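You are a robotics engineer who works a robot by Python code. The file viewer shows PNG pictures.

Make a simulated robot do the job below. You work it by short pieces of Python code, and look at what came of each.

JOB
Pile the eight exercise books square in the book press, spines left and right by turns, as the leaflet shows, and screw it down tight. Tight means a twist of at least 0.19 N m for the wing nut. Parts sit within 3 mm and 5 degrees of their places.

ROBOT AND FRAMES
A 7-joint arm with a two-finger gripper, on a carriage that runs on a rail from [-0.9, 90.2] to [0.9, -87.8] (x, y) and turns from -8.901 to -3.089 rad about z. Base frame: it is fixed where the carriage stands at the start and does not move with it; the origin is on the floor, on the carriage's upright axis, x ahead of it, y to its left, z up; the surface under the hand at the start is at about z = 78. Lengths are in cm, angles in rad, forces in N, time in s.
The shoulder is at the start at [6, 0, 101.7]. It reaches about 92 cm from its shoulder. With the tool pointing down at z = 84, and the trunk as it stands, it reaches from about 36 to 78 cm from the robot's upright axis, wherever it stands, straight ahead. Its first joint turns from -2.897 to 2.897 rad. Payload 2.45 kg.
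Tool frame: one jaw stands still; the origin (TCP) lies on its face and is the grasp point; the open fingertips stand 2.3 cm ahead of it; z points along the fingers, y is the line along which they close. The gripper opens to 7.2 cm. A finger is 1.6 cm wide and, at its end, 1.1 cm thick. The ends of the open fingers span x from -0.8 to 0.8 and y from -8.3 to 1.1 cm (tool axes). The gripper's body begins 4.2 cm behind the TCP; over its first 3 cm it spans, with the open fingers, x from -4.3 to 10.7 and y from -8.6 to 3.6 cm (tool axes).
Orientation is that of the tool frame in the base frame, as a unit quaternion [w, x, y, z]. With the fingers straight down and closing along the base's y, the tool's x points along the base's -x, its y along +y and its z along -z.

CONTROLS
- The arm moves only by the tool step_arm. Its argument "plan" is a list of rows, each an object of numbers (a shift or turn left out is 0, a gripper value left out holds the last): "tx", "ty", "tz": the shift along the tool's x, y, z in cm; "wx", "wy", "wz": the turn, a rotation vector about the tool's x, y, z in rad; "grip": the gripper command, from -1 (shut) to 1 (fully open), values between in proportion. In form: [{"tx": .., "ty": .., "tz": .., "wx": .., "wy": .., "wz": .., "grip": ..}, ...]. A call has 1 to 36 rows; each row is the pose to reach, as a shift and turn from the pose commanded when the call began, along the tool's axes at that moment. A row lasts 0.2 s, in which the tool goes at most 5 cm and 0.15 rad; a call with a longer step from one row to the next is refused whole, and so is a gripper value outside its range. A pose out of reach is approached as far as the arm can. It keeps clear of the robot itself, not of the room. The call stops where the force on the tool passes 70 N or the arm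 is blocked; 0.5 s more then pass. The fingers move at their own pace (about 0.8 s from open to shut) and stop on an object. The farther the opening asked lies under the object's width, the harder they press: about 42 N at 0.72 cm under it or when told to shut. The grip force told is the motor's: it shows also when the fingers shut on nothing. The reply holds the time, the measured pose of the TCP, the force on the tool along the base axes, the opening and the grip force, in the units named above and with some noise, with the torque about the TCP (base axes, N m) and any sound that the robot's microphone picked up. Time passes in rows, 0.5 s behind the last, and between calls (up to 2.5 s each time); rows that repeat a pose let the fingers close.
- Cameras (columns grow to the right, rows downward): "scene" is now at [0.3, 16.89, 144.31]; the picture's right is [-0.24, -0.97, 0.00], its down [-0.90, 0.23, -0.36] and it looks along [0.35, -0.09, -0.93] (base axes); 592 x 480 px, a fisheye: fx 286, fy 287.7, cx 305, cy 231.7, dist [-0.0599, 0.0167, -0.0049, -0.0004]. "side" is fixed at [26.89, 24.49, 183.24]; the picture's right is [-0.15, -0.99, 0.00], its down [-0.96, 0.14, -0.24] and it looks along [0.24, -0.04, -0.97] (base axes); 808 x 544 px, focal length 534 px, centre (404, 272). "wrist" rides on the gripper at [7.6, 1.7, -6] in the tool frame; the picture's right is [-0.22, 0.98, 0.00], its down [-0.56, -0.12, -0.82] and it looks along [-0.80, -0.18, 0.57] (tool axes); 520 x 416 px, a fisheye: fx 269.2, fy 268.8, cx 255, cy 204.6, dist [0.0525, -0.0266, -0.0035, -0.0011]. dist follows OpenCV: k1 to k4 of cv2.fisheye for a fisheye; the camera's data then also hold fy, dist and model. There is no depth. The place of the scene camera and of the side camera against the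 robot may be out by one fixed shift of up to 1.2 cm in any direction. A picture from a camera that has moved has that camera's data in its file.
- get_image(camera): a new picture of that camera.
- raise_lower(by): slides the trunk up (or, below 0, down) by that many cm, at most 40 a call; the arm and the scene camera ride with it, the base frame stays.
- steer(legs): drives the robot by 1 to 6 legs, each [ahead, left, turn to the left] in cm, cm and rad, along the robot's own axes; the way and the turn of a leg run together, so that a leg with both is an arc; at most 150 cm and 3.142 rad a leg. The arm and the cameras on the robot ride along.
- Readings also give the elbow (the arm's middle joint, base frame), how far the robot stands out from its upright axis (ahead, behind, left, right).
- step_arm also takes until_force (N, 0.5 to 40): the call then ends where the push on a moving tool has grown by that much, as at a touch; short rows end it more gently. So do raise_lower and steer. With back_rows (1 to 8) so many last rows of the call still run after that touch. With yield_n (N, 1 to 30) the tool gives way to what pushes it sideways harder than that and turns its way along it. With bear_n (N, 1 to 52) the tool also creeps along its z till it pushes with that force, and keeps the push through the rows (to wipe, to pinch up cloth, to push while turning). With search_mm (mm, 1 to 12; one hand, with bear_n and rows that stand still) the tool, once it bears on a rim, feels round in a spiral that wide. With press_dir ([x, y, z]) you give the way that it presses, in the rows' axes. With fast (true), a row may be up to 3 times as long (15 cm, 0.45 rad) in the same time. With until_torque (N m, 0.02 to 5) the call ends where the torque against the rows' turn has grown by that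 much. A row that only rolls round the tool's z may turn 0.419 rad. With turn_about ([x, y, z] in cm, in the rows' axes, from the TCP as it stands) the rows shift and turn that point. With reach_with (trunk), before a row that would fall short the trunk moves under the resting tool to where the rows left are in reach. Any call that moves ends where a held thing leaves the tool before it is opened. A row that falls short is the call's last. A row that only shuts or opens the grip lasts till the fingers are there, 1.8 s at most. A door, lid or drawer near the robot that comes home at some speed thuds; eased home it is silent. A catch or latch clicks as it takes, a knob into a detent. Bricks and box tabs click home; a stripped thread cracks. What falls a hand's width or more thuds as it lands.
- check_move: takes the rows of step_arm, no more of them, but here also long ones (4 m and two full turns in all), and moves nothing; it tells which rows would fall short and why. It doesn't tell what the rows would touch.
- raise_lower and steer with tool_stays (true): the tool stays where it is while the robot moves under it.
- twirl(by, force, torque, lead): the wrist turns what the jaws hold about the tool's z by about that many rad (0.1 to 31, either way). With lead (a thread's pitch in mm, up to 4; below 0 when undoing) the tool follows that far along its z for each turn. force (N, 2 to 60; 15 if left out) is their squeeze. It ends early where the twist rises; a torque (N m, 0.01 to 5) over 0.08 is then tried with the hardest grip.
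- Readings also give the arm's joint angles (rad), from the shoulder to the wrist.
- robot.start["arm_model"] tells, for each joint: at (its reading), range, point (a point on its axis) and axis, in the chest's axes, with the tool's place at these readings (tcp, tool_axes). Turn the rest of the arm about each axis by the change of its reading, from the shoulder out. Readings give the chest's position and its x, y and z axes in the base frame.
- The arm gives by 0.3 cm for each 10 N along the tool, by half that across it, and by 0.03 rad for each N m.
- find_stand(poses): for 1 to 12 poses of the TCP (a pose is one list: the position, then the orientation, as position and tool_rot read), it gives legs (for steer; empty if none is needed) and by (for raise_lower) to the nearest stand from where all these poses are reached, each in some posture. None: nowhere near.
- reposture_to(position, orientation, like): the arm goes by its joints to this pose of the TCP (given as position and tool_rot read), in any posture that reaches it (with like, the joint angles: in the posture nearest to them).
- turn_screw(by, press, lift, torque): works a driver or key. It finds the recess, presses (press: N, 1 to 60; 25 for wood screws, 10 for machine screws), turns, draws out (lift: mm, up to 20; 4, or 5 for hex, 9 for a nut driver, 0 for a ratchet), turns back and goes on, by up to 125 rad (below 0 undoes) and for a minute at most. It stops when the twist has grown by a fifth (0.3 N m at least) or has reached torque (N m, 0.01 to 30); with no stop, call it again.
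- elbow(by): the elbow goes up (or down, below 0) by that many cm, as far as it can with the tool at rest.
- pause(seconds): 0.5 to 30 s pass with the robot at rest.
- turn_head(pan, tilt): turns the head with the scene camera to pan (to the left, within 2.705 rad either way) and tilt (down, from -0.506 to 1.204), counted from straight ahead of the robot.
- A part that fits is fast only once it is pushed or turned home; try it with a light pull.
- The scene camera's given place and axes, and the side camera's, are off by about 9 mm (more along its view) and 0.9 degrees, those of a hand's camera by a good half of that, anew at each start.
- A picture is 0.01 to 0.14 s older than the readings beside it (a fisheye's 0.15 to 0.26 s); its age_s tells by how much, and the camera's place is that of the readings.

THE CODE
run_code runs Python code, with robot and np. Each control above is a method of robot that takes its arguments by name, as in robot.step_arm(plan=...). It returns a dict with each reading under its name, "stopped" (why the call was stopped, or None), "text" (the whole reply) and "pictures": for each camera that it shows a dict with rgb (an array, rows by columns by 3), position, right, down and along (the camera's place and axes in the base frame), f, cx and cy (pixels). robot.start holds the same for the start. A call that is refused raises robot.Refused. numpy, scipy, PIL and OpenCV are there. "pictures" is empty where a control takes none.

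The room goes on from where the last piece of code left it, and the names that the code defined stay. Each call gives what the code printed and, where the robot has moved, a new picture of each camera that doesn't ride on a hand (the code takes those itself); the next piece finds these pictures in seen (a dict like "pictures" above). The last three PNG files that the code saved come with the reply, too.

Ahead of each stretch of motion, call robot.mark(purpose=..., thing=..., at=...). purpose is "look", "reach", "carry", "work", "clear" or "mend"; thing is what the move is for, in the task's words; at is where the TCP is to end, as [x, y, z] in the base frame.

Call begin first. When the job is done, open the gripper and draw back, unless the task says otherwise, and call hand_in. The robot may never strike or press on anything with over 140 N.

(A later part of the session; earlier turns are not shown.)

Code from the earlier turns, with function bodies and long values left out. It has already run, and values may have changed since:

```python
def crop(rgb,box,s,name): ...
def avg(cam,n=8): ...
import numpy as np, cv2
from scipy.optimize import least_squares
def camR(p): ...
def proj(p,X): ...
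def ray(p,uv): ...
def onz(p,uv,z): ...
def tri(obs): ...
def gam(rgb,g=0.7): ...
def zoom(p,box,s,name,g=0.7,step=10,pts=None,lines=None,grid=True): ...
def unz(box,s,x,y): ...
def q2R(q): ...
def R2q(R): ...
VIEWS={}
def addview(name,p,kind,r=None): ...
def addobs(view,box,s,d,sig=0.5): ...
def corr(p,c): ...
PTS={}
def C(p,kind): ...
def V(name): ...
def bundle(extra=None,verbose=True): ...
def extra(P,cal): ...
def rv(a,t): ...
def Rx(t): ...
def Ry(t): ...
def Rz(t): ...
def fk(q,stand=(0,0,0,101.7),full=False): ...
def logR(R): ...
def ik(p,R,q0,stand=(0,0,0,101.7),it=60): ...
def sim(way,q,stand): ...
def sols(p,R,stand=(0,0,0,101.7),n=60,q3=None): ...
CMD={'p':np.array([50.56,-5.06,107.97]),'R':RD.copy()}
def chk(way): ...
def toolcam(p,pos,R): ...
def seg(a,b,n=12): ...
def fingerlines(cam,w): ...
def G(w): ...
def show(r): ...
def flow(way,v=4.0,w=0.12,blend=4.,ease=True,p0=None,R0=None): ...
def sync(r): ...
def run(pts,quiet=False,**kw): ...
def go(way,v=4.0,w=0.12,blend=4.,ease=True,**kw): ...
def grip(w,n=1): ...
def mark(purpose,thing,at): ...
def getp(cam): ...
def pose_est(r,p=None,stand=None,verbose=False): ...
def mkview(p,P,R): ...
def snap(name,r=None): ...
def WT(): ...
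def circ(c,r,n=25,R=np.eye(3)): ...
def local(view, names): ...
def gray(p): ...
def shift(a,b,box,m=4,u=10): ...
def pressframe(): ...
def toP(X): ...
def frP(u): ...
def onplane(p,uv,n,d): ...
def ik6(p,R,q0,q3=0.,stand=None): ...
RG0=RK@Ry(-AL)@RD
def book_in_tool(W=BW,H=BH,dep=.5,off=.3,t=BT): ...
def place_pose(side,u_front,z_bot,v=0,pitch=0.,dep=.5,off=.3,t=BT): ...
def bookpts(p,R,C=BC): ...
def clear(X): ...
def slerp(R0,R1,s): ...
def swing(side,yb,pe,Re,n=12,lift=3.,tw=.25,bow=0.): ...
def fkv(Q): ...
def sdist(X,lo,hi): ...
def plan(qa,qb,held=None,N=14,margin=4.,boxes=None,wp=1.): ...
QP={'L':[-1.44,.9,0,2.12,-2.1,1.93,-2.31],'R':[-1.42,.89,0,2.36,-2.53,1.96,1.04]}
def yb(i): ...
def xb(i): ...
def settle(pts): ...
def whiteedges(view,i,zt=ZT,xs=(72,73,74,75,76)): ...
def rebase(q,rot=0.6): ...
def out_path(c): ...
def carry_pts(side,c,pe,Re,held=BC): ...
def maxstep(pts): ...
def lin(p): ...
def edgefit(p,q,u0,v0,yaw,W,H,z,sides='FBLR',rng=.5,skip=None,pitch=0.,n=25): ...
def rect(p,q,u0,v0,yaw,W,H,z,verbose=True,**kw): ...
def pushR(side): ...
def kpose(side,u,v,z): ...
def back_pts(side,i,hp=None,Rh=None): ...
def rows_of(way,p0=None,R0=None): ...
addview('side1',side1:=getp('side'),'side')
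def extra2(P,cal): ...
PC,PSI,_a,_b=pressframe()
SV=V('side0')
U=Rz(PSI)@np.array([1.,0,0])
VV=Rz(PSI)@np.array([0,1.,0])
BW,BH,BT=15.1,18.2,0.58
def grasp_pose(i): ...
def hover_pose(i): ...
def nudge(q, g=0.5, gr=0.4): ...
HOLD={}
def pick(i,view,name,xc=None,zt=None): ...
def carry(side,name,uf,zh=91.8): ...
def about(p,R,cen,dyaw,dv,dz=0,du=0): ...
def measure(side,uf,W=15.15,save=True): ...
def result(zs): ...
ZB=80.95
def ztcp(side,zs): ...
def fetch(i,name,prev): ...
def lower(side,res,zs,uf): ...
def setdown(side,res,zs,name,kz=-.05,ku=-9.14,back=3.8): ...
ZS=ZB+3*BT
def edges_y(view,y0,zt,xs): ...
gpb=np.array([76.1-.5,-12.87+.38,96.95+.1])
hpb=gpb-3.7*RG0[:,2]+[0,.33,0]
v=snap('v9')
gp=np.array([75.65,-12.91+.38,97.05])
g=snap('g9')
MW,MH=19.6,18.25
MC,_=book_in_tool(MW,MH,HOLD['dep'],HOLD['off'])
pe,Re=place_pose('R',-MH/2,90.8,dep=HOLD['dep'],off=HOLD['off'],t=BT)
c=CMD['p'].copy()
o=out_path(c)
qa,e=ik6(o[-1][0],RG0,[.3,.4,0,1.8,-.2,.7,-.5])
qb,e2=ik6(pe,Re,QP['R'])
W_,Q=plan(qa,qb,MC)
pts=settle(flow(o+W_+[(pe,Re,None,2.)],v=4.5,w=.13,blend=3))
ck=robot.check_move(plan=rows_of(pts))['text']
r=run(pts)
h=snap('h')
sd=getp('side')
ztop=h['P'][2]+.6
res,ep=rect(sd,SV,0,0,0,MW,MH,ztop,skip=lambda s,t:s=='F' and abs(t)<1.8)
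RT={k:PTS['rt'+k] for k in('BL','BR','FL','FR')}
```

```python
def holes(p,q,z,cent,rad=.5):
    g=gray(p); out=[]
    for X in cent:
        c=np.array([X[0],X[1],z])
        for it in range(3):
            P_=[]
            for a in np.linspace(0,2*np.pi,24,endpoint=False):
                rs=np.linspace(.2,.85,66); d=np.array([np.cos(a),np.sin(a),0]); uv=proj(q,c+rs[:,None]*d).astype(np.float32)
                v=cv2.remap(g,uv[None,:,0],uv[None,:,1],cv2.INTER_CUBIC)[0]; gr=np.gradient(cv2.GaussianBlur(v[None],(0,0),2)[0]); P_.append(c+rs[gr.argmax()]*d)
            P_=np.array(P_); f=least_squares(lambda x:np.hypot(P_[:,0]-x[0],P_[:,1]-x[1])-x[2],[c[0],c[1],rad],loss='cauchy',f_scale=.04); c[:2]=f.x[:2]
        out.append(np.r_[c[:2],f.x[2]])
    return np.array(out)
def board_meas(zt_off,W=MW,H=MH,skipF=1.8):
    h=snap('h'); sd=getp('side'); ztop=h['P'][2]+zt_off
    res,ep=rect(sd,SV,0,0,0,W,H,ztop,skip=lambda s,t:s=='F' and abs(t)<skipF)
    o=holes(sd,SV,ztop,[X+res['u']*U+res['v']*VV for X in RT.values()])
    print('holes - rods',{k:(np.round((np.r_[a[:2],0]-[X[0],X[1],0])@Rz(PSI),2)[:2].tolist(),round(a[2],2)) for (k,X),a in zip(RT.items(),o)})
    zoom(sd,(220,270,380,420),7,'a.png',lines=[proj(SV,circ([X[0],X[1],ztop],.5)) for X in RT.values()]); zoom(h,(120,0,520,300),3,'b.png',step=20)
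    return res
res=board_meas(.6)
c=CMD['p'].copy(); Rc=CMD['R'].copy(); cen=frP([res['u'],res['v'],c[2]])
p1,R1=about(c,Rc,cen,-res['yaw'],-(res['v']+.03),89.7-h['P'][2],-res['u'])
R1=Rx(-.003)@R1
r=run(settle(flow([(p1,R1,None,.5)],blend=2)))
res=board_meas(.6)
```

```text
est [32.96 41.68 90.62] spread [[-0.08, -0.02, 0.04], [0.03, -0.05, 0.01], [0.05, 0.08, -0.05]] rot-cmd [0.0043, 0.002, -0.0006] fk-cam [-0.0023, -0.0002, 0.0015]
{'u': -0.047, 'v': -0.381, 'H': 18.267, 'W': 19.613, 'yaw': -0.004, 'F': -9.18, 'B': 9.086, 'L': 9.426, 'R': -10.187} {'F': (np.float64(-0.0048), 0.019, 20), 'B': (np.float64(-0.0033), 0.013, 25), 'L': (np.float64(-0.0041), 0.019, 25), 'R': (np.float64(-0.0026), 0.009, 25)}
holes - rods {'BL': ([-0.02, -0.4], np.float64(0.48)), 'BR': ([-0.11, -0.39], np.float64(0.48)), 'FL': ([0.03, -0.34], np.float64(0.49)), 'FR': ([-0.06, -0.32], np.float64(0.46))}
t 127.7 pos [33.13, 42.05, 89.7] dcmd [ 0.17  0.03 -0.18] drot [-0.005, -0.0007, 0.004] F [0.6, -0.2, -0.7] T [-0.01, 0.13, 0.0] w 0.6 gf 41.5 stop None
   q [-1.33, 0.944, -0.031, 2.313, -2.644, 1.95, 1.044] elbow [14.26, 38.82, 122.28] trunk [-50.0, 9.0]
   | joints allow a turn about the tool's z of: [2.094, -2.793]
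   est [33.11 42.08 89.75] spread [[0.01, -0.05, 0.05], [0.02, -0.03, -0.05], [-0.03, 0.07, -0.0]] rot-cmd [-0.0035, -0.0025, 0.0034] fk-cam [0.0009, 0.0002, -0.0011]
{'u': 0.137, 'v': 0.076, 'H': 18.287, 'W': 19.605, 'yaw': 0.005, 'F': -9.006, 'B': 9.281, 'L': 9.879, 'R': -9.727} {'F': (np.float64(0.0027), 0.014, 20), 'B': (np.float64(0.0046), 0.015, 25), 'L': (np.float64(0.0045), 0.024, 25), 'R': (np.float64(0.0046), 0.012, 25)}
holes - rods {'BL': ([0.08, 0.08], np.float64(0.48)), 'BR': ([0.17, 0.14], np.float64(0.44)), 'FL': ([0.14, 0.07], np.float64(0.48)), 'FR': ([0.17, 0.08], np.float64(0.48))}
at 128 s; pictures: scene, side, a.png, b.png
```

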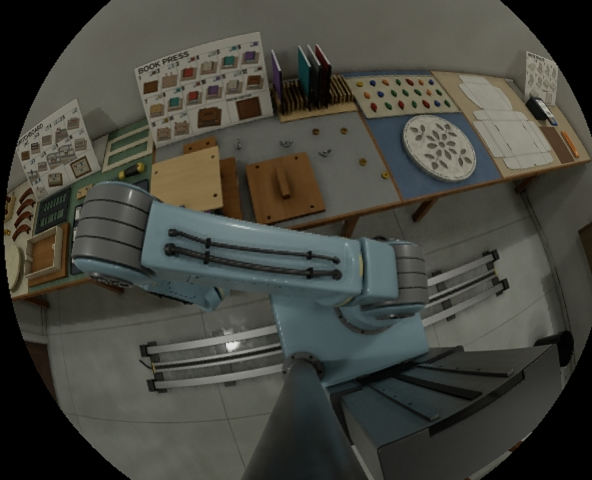

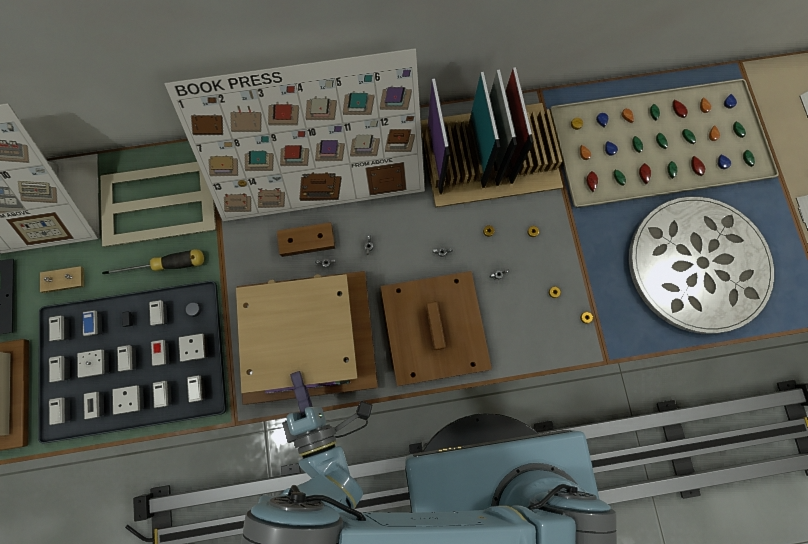

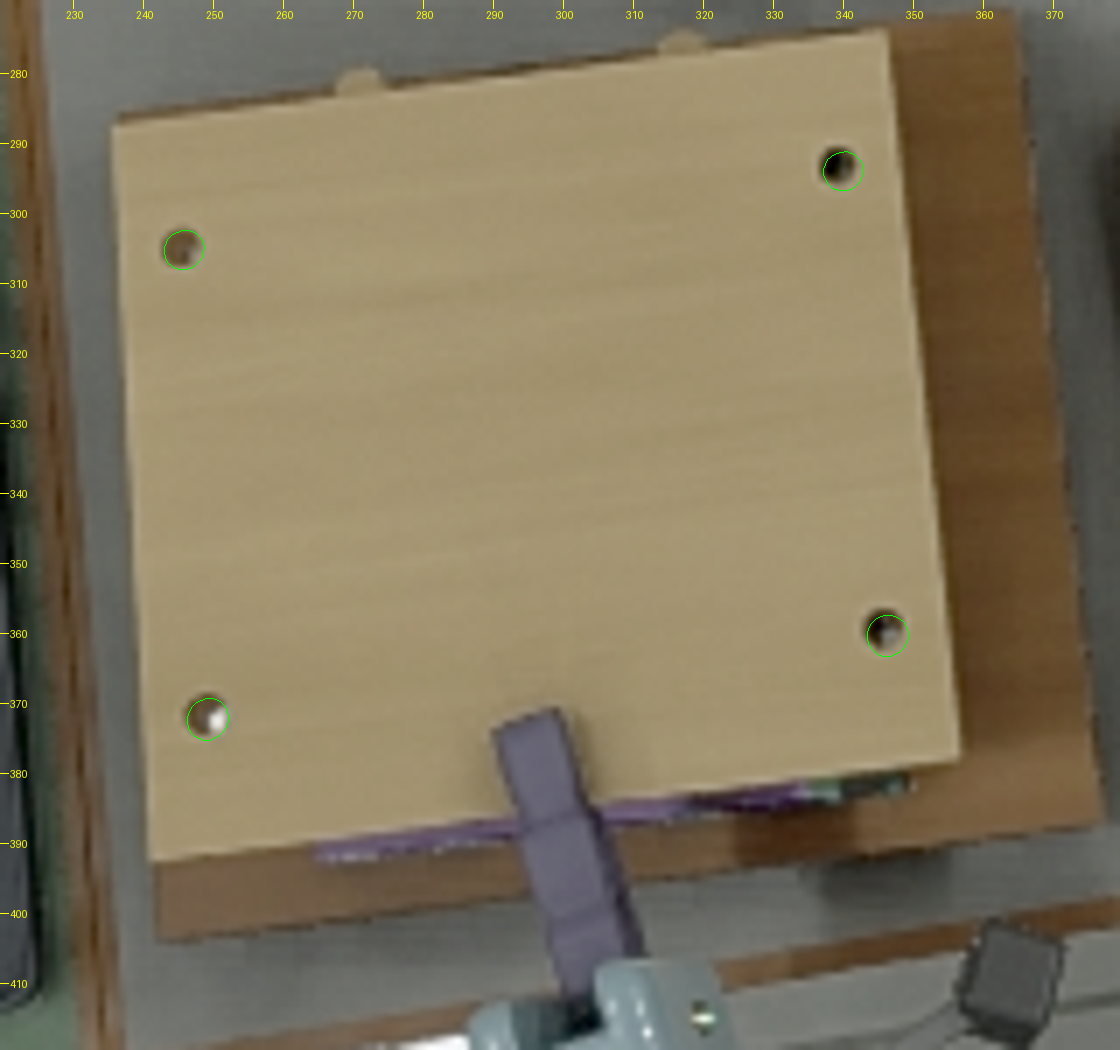

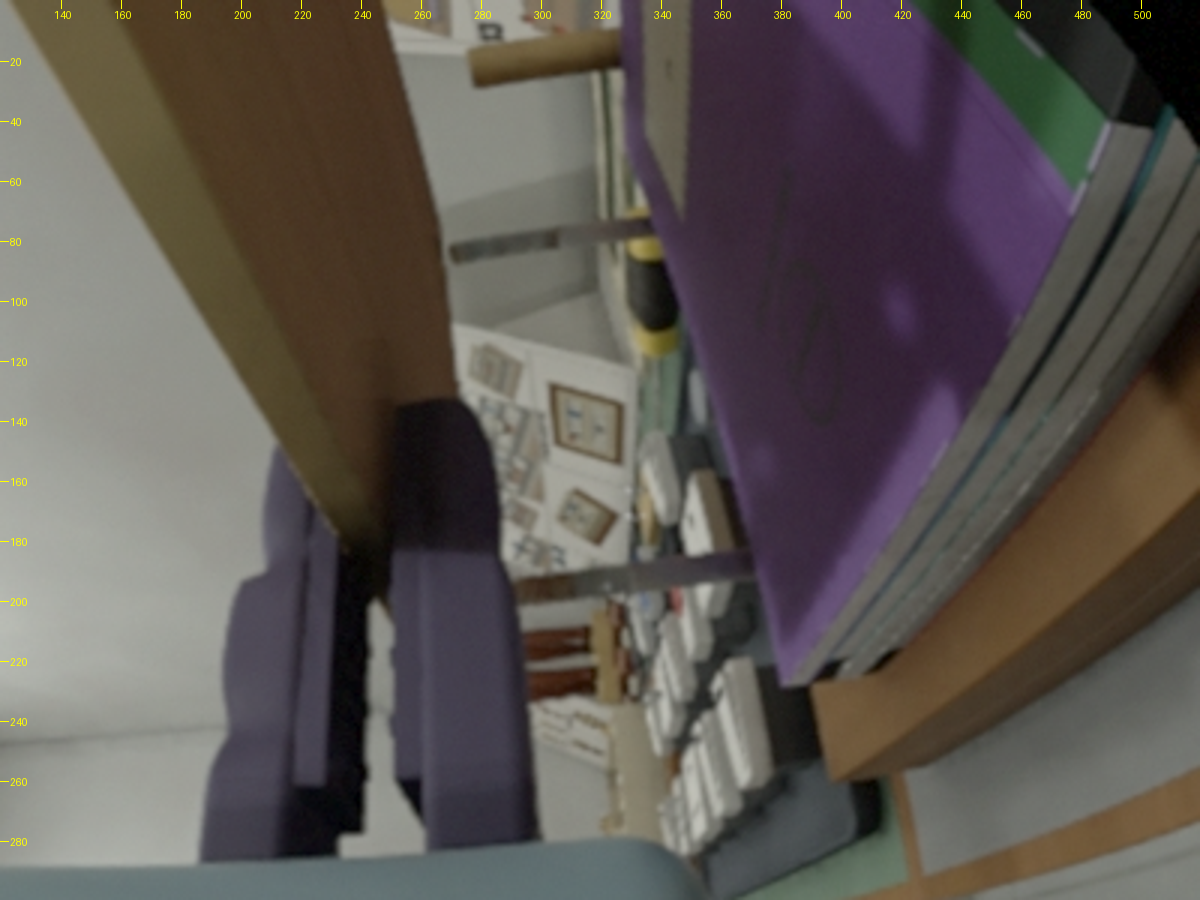

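```python
h=VIEWS['h']['p']; c=CMD['p'].copy(); Rc=CMD['R'].copy(); cen=frP([res['u'],res['v'],c[2]])
p1,R1=about(c,Rc,cen,-.0035,-.08,89.45-h['P'][2],-.12)
r=run([(p1,R1),(p1,R1)])
res=board_meas(.6)
```

```text
t 128.5 pos [32.9, 41.97, 89.43] dcmd [ 0.06 -0.01 -0.15] drot [-0.001, -0.0004, -0.0005] F [0.0, 0.6, -1.7] T [0.02, 0.11, -0.03] w 0.6 gf 41.5 stop None
   q [-1.332, 0.951, -0.024, 2.311, -2.632, 1.953, 1.045] elbow [14.17, 39.2, 122.08] trunk [-50.0, 9.0]
   | joints allow a turn about the tool's z of: [2.094, -2.793]
   est [32.93 41.98 89.45] spread [[-0.06, -0.03, 0.04], [-0.03, -0.01, -0.02], [0.08, 0.04, -0.02]] rot-cmd [-0.0036, 0.0026, -0.0026] fk-cam [-0.0001, -0.0023, 0.0025]
{'u': -0.056, 'v': -0.126, 'H': 18.27, 'W': 19.601, 'yaw': -0.003, 'F': -9.191, 'B': 9.079, 'L': 9.674, 'R': -9.927} {'F': (np.float64(-0.0045), 0.017, 20), 'B': (np.float64(-0.002), 0.009, 25), 'L': (np.float64(-0.0033), 0.023, 25), 'R': (np.float64(-0.0036), 0.015, 25)}
holes - rods {'BL': ([-0.08, -0.17], np.float64(0.49)), 'BR': ([-0.13, -0.09], np.float64(0.48)), 'FL': ([-0.05, -0.17], np.float64(0.54)), 'FR': ([-0.06, -0.08], np.float64(0.49))}
at 129 s; pictures: scene, side, a.png, b.png
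```

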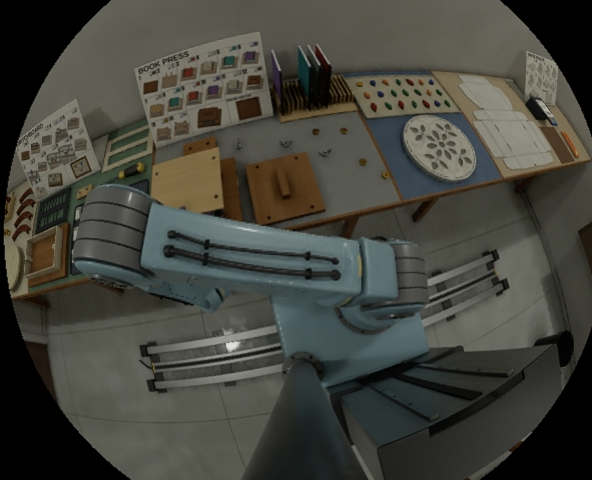

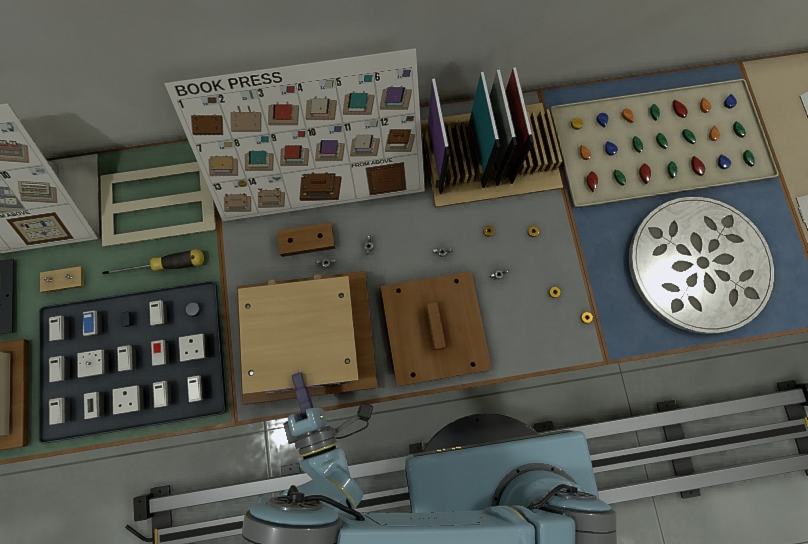

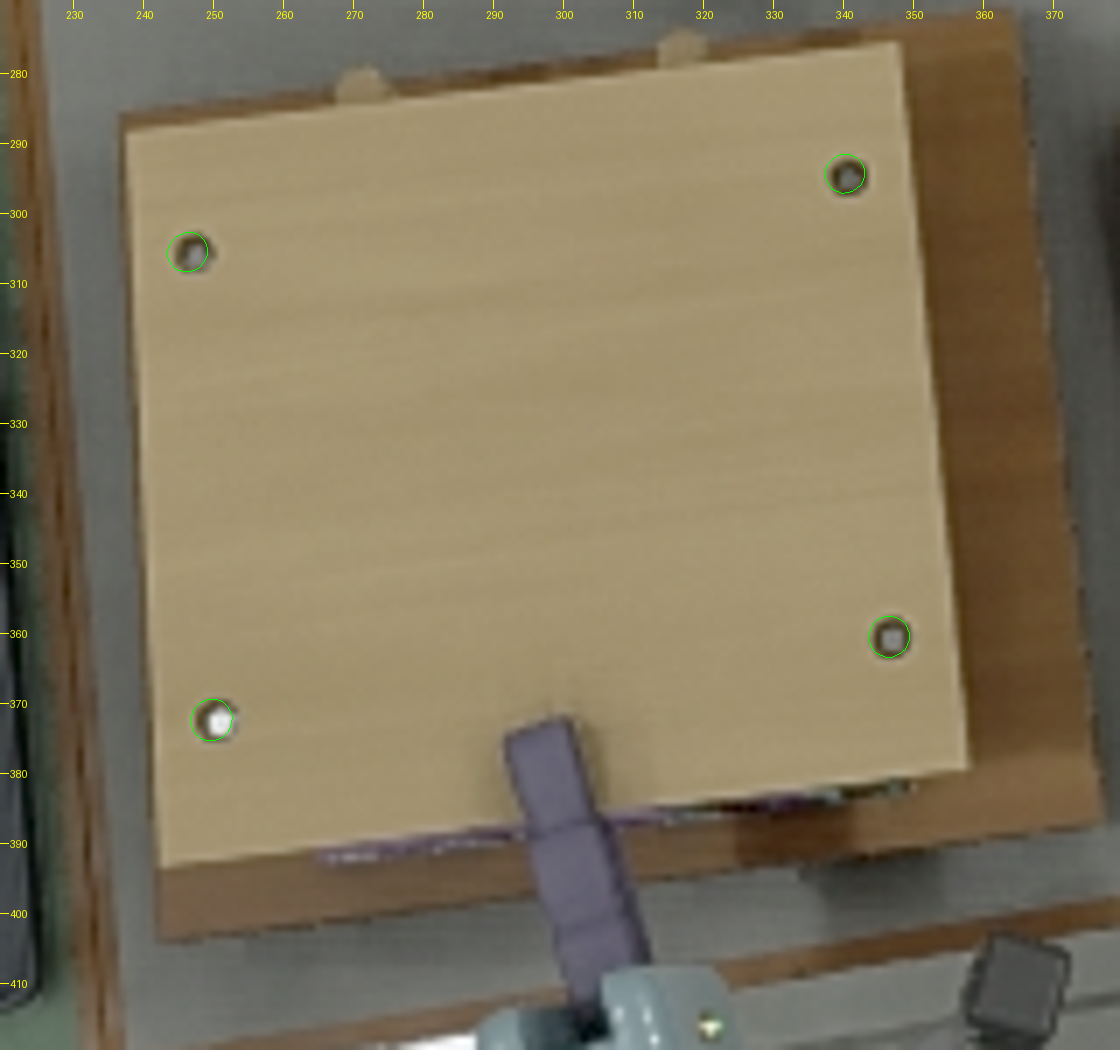

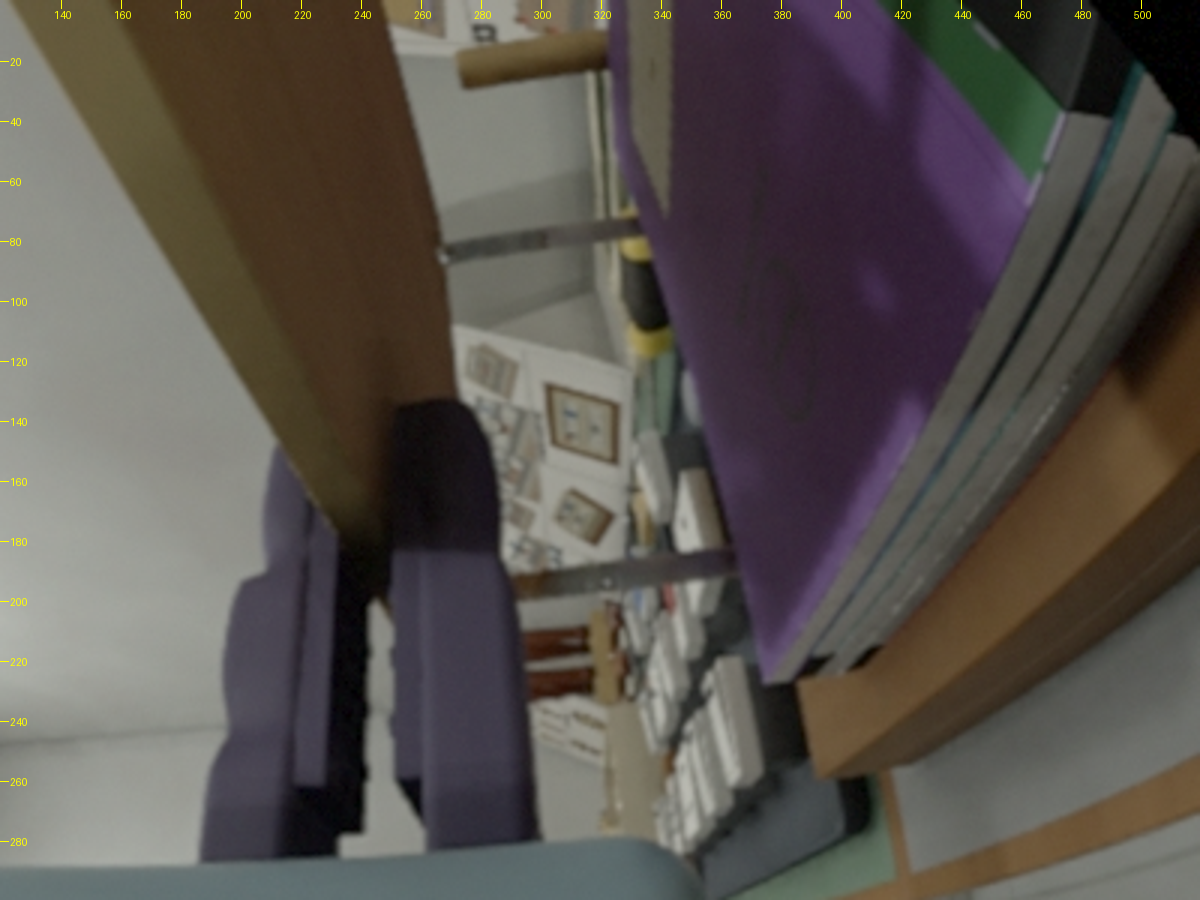

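```python
c=CMD['p'].copy(); Rc=CMD['R'].copy(); cen=frP([res['u'],res['v'],c[2]])
p1,R1=about(c,Rc,cen,.0015,.06,0,.045)
r=run([(p1+[0,0,-z],R1) for z in(.1,.25,.4,.6,.85,1.2)],until_force=3)
res=board_meas(.6)
```

```text
t 130.1 pos [32.82, 41.96, 88.18] dcmd [-0.07 -0.06 -0.2 ] drot [-0.001, -0.0004, -0.002] F [-0.1, 0.1, -1.3] T [-0.04, 0.07, -0.01] w 0.6 gf 41.3 stop None
   q [-1.333, 0.984, -0.024, 2.295, -2.634, 1.963, 1.058] elbow [14.48, 39.62, 120.83] trunk [-50.0, 9.0]
   | joints allow a turn about the tool's z of: [2.094, -2.793]
   est [32.86 42.04 88.26] spread [[0.01, -0.0, 0.07], [-0.04, -0.08, -0.08], [0.03, 0.09, 0.01]] rot-cmd [-0.0022, 0.0006, -0.0032] fk-cam [0.0015, 0.0003, -0.0003]
{'u': -0.049, 'v': -0.051, 'H': 18.275, 'W': 19.6, 'yaw': -0.005, 'F': -9.186, 'B': 9.088, 'L': 9.749, 'R': -9.851} {'F': (np.float64(-0.0067), 0.015, 20), 'B': (np.float64(-0.002), 0.013, 25), 'L': (np.float64(-0.006), 0.021, 25), 'R': (np.float64(-0.0048), 0.015, 25)}
holes - rods {'BL': ([0.01, -0.02], np.float64(0.54)), 'BR': ([-0.1, -0.04], np.float64(0.52)), 'FL': ([0.04, 0.03], np.float64(0.55)), 'FR': ([-0.04, 0.0], np.float64(0.53))}
at 130 s; pictures: scene, side, a.png, b.png
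```

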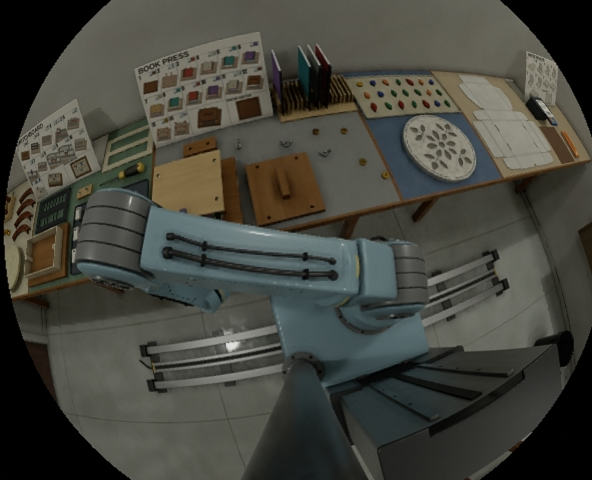

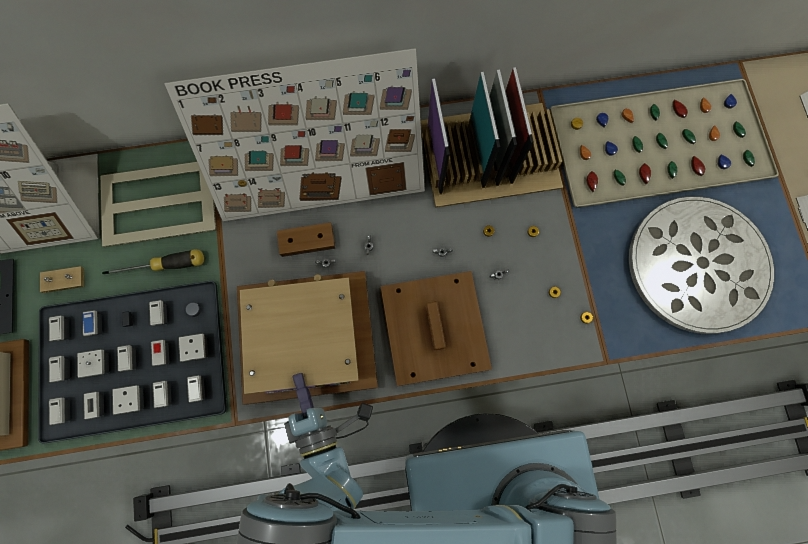

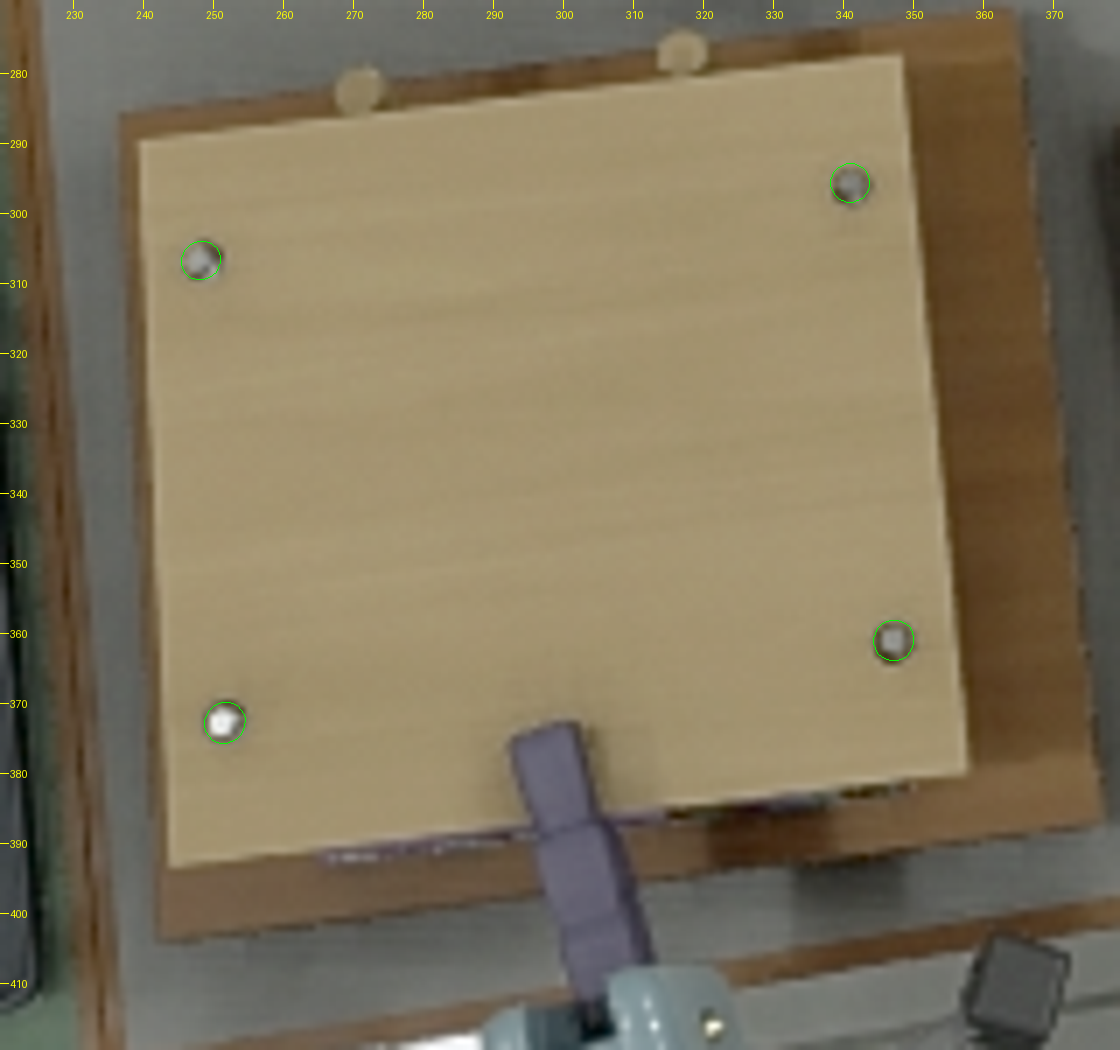

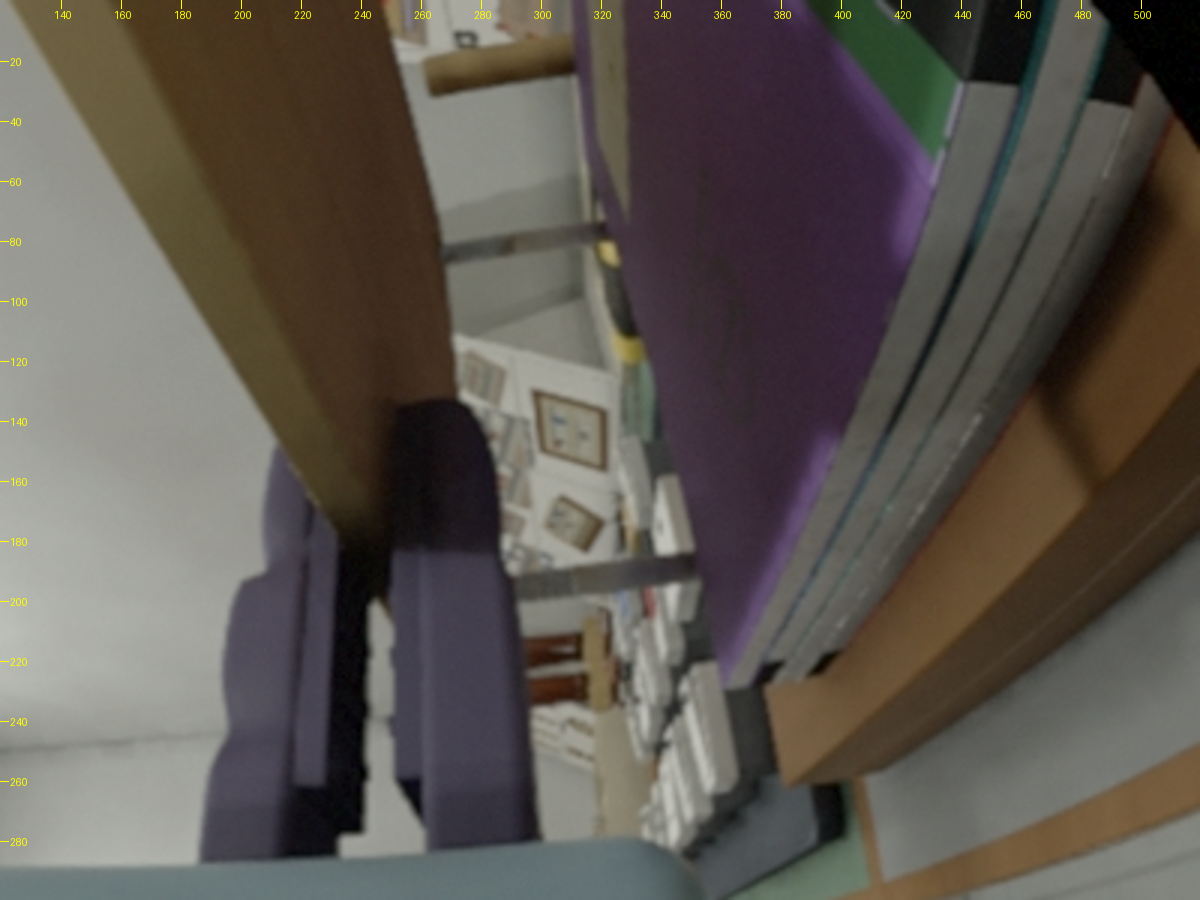

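```python
h=VIEWS['h']['p']; CMD['p']=CMD['p']+[0,0,-.15]
c=CMD['p'].copy(); Rc=CMD['R'].copy()
def pit(a): return rv(VV,a)@Rz(.002)@Rc
pts=[(np.array([c[0]+.03,c[1],z]),pit(a)) for z,a in((87.7,0),(87.2,0.003),(86.7,.012),(86.2,.028),(85.7,.046),(85.3,.06),(85.0,.07),(84.88,.074))]
r=run(pts,until_force=4)
h=snap('h'); zoom(h,(120,0,520,300),3,'b.png',step=20)
```

```text
t 132.1 pos [32.89, 42.1, 84.94] dcmd [-0.03  0.08  0.06] drot [-0.0001, -0.0068, -0.005] F [0.1, -2.9, 0.3] T [0.02, 0.08, -0.11] w 0.6 gf 40.9 stop None
   q [-1.3, 1.045, 0.01, 2.267, -2.639, 1.934, 1.105] elbow [15.8, 40.56, 118.73] trunk [-50.0, 9.0]
   | joints allow a turn about the tool's z of: [2.094, -2.967]
   est [32.92 42.09 84.94] spread [[0.03, -0.03, 0.07], [-0.03, 0.01, 0.0], [0.01, 0.03, -0.07]] rot-cmd [0.0008, -0.0091, -0.0052] fk-cam [-0.0004, 0.0003, 0.001]
at 132 s; pictures: scene, side, b.png
```

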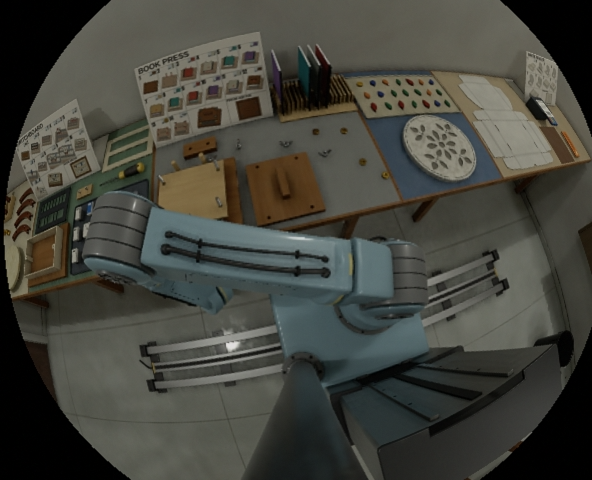

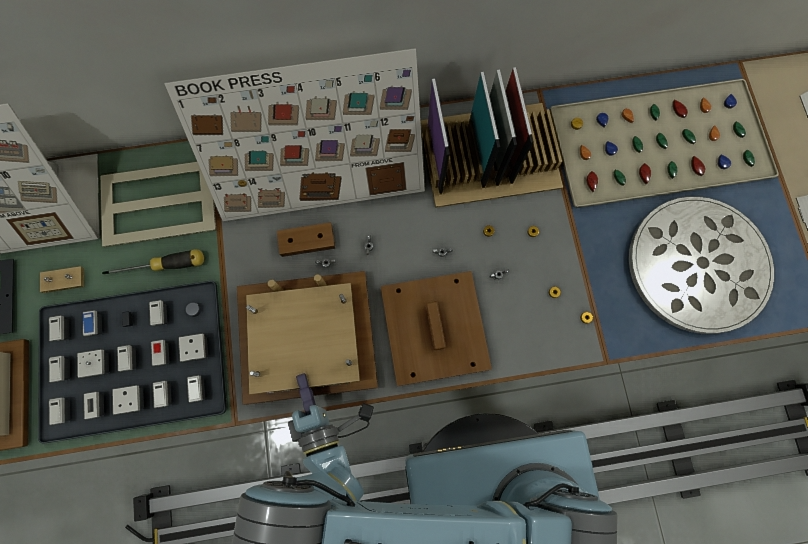

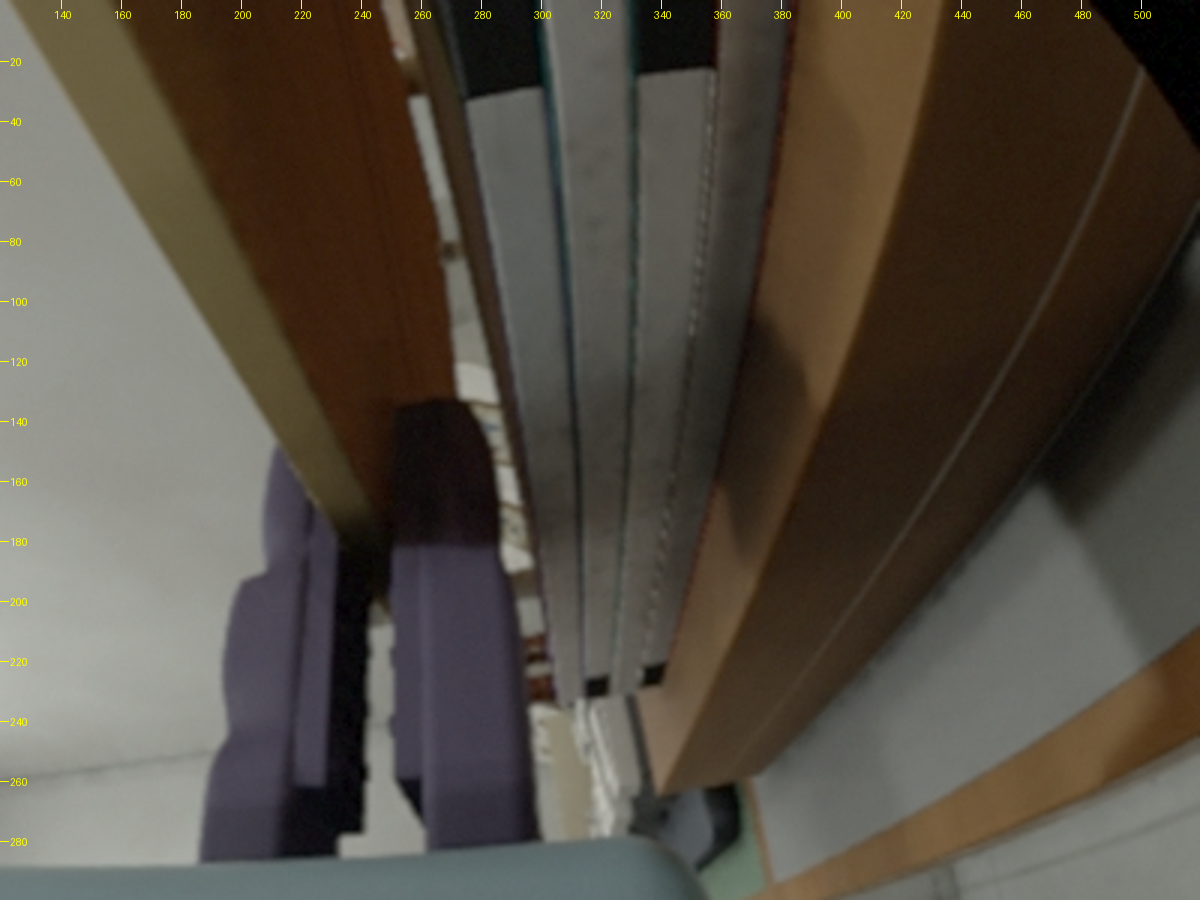

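```python
c=CMD['p'].copy(); Rc=CMD['R'].copy()
mark('clear','middle board',c-3.5*U)
r=run([(c,Rc,G(1.3))]+[(c-d*U+[0,0,-z],Rc) for d,z in((.5,0),(1.2,.03),(1.8,.08),(2.3,.12),(2.8,.12),(3.4,0))])
h=snap('h'); zoom(h,(120,0,520,300),3,'b.png',step=20)
sd=getp('side'); ZM=ZB+4*BT+.6
res,ep=rect(sd,SV,0,0,0,MW,MH,ZM); zoom(sd,(225,265,385,425),6,'a.png',pts=ep)
```

```text
t 134.2 pos [29.56, 42.21, 85.03] dcmd [0.04 0.09 0.15] drot [0.0046, -0.0013, -0.0001] F [0.4, 0.0, -0.7] T [-0.03, 0.01, -0.01] w 1.29 gf 0.1 stop None
   q [-1.354, 1.042, 0.054, 2.292, -2.581, 1.969, 1.103] elbow [13.29, 41.03, 119.06] trunk [-50.0, 9.0]
   | joints allow a turn about the tool's z of: [2.094, -2.793]
   est [29.58 42.16 85.04] spread [[0.01, -0.05, 0.02], [-0.02, 0.05, -0.01], [0.0, 0.0, -0.01]] rot-cmd [0.0037, -0.0014, 0.0007] fk-cam [-0.0005, 0.0009, -0.0007]
{'u': -0.183, 'v': -0.035, 'H': 18.3, 'W': 19.633, 'yaw': 0.002, 'F': -9.333, 'B': 8.967, 'L': 9.781, 'R': -9.852} {'F': (np.float64(0.0013), 0.013, 25), 'B': (np.float64(0.0002), 0.021, 25), 'L': (np.float64(0.0036), 0.02, 25), 'R': (np.float64(0.0023), 0.015, 25)}
at 134 s; pictures: scene, side, b.png, a.png
```

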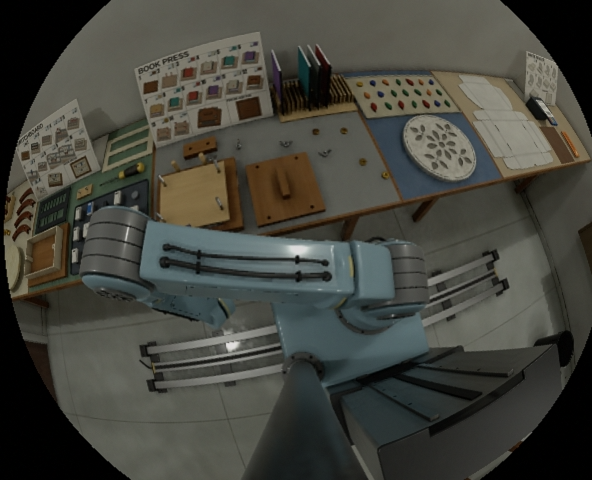

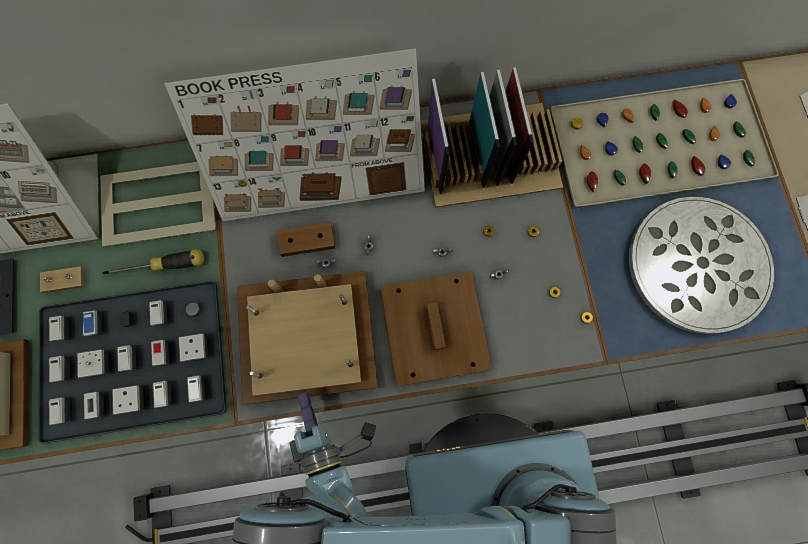

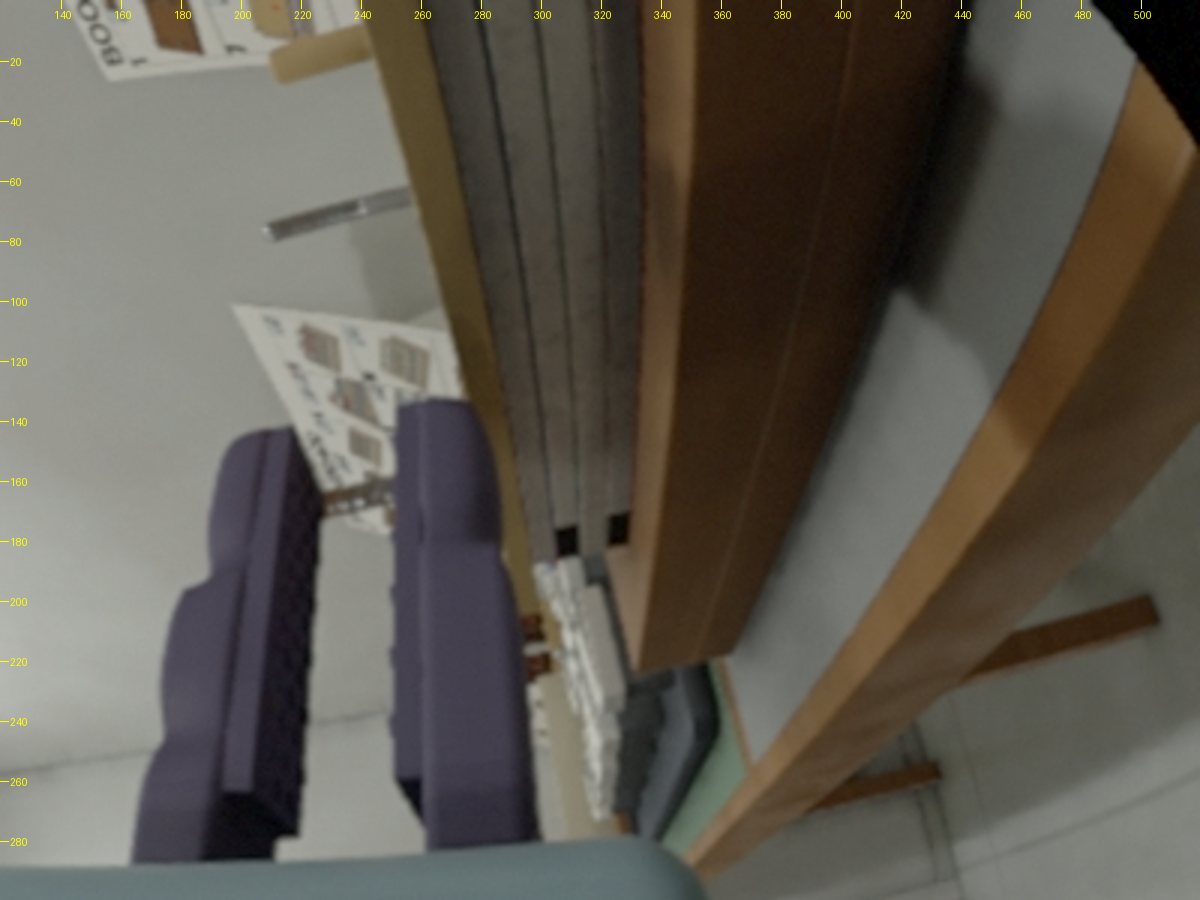

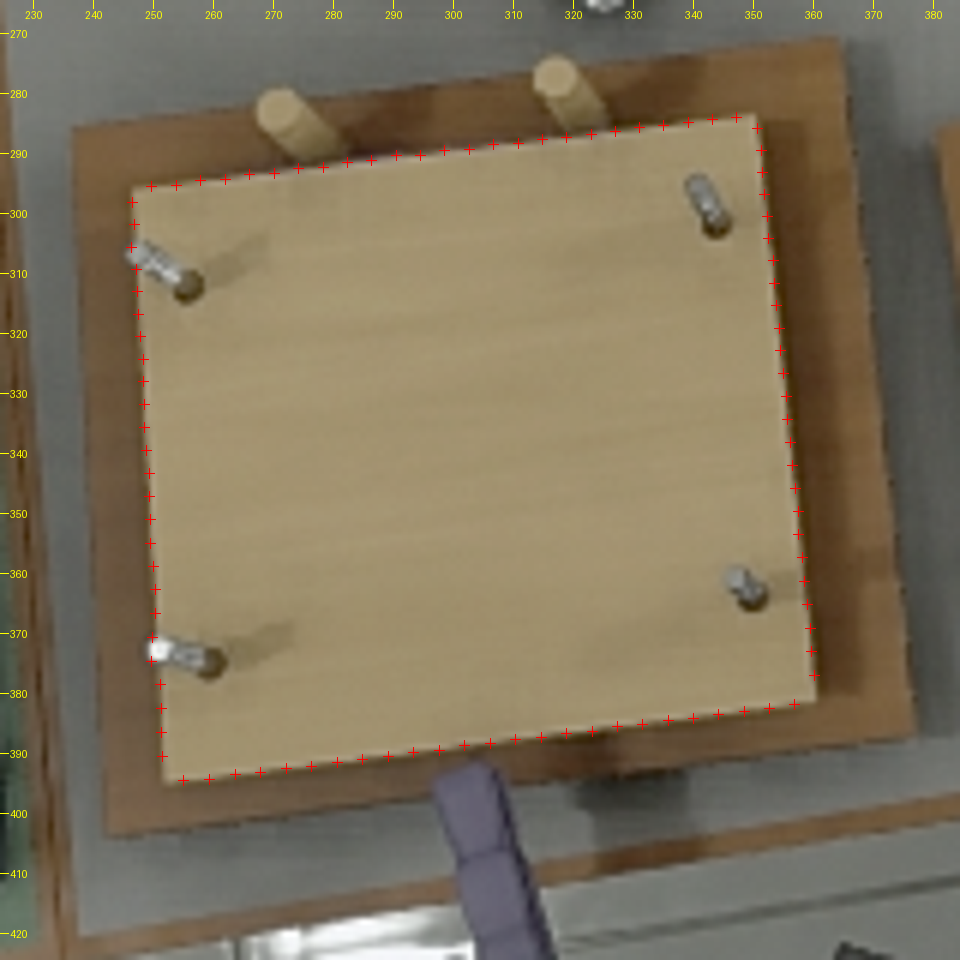

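```python
nudge(h,.6,.4); c=CMD['p'].copy(); Rc=CMD['R'].copy()
du=-9.2-2.42-toP(c)[0]; print(du)
mark('work','middle board',c+du*U+[0,0,-.55])
r=run([(c+.35*U+[0,0,-.5],Rc),(c+(du-.25)*U+[0,0,-.55],Rc),(c+du*U+[0,0,-.55],Rc)])
sd=getp('side'); res,ep=rect(sd,SV,0,0,0,MW,MH,ZM,skip=lambda s,t:s=='F' and abs(t)<1.8)
fetch(4,'teal book','R')
pick(4,'v4','teal book')
res=carry('L','teal book',-12.7)
```

```text
1.00534167208696
t 135.1 pos [30.6, 42.01, 84.4] dcmd [ 0.04 -0.11 -0.03] drot [0.0013, -0.0029, -0.0003] F [-0.5, 0.4, 2.2] T [-0.02, -0.08, -0.02] w 1.29 gf 0.0 stop None
   q [-1.339, 1.059, 0.037, 2.281, -2.602, 1.962, 1.115] elbow [14.46, 41.18, 118.12] trunk [-50.0, 9.0]
   | joints allow a turn about the tool's z of: [2.094, -2.793]
{'u': -0.024, 'v': -0.009, 'H': 18.309, 'W': 19.633, 'yaw': 0.001, 'F': -9.179, 'B': 9.13, 'L': 9.807, 'R': -9.826} {'F': (np.float64(0.0021), 0.021, 20), 'B': (np.float64(-0.0008), 0.018, 25), 'L': (np.float64(0.0028), 0.025, 25), 'R': (np.float64(-0.0007), 0.017, 25)}
plan: len 65 cm, turn 2.51 rad, min q6 1.20, clear {'rack': 2.1, 'press': 2.8, 'plate': 6.4, 'leaf': 2.9, 'table': 4.1, 'chest': 5.0}
21 every row is in reach
t 139.6 pos [74.75, 3.07, 100.58] dcmd [-0.06  0.18  0.08] drot [-0.005, -0.0004, -0.0024] F [0.8, 0.7, -0.6] T [0.02, 0.01, 0.06] w 1.29 gf 0.2 stop None
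   q [0.223, 0.895, 0.442, 1.033, -0.749, 1.276, -0.182] elbow [39.18, -1.03, 124.31] trunk [-50.0, 9.0]
   | joints allow a turn about the tool's z of: [4.712, -2.967]
   est [ 74.74   3.09 100.66] spread [[0.03, 0.03, 0.14], [0.01, -0.02, -0.08], [-0.04, -0.01, -0.06]] rot-cmd [-0.0025, -0.0001, -0.0013] fk-cam [0.0004, -0.0012, 0.0013]
book y 2.3239135907067707 model 2.188913590706771 tcp [ 74.74   3.09 100.66]
t 141.2 pos [75.48, 2.78, 96.41] dcmd [-0.16  0.08  0.03] drot [-0.0111, -0.0004, -0.0011] F [-0.6, -1.7, 0.4] T [-0.29, 0.01, -0.05] w 0.57 gf 40.7 stop None
   q [0.236, 0.96, 0.468, 1.047, -0.791, 1.201, -0.122] elbow [40.55, -1.83, 122.56] trunk [-50.0, 9.0]
   | joints allow a turn about the tool's z of: [4.189, -2.967]
   est [75.51  2.79 96.46] spread [[0.02, -0.05, 0.02], [-0.03, -0.01, -0.05], [0.0, 0.06, 0.03]] rot-cmd [-0.0115, -0.0002, -0.0024] fk-cam [-0.0002, -0.0009, -0.0011]
{'off': np.float64(0.48604972977825867), 'dep': np.float64(0.4919112581313385), 'yaw': np.float64(-0.00022094333379612746), 'zk': 83.17, 'side': 'R', 'ku': -9.14}
plan: len 52 cm, turn 4.26 rad, min q6 0.88, clear {'rack': 2.1, 'press': 2.8, 'plate': 4.0, 'leaf': 9.0, 'table': 4.3, 'chest': 13.8}
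37 every row is in reach
t 148.9 pos [29.94, 42.44, 92.16] dcmd [-0.04 -0.07 -0.22] drot [0.0013, -0.0062, -0.0009] F [0.1, -0.3, -1.1] T [-0.01, 0.1, -0.01] w 0.57 gf 40.6 stop None
   q [-1.304, 0.913, 0.145, 2.108, -2.248, 2.093, -2.403] elbow [14.39, 38.42, 123.65] trunk [-50.0, 9.0]
   | joints allow a turn about the tool's z of: [5.76, -0.698]
   est [29.99 42.47 92.14] spread [[0.01, 0.02, -0.02], [-0.05, -0.03, 0.02], [0.04, 0.01, -0.01]] rot-cmd [0.0006, -0.0037, -0.0007] fk-cam [-0.0002, -0.0012, -0.0007]
{'u': -3.549, 'v': 0.112, 'H': 18.342, 'W': 15.263, 'yaw': -0.001, 'F': -12.72, 'B': 5.622, 'L': 7.744, 'R': -7.519} {'F': (np.float64(-0.0076), 0.035, 18), 'B': (np.float64(-0.0008), 0.016, 25), 'L': (np.float64(-0.0003), 0.025, 25), 'R': (np.float64(0.0002), 0.016, 25)}
at 149 s; pictures: scene, side, c.png, a.png, b.png
```

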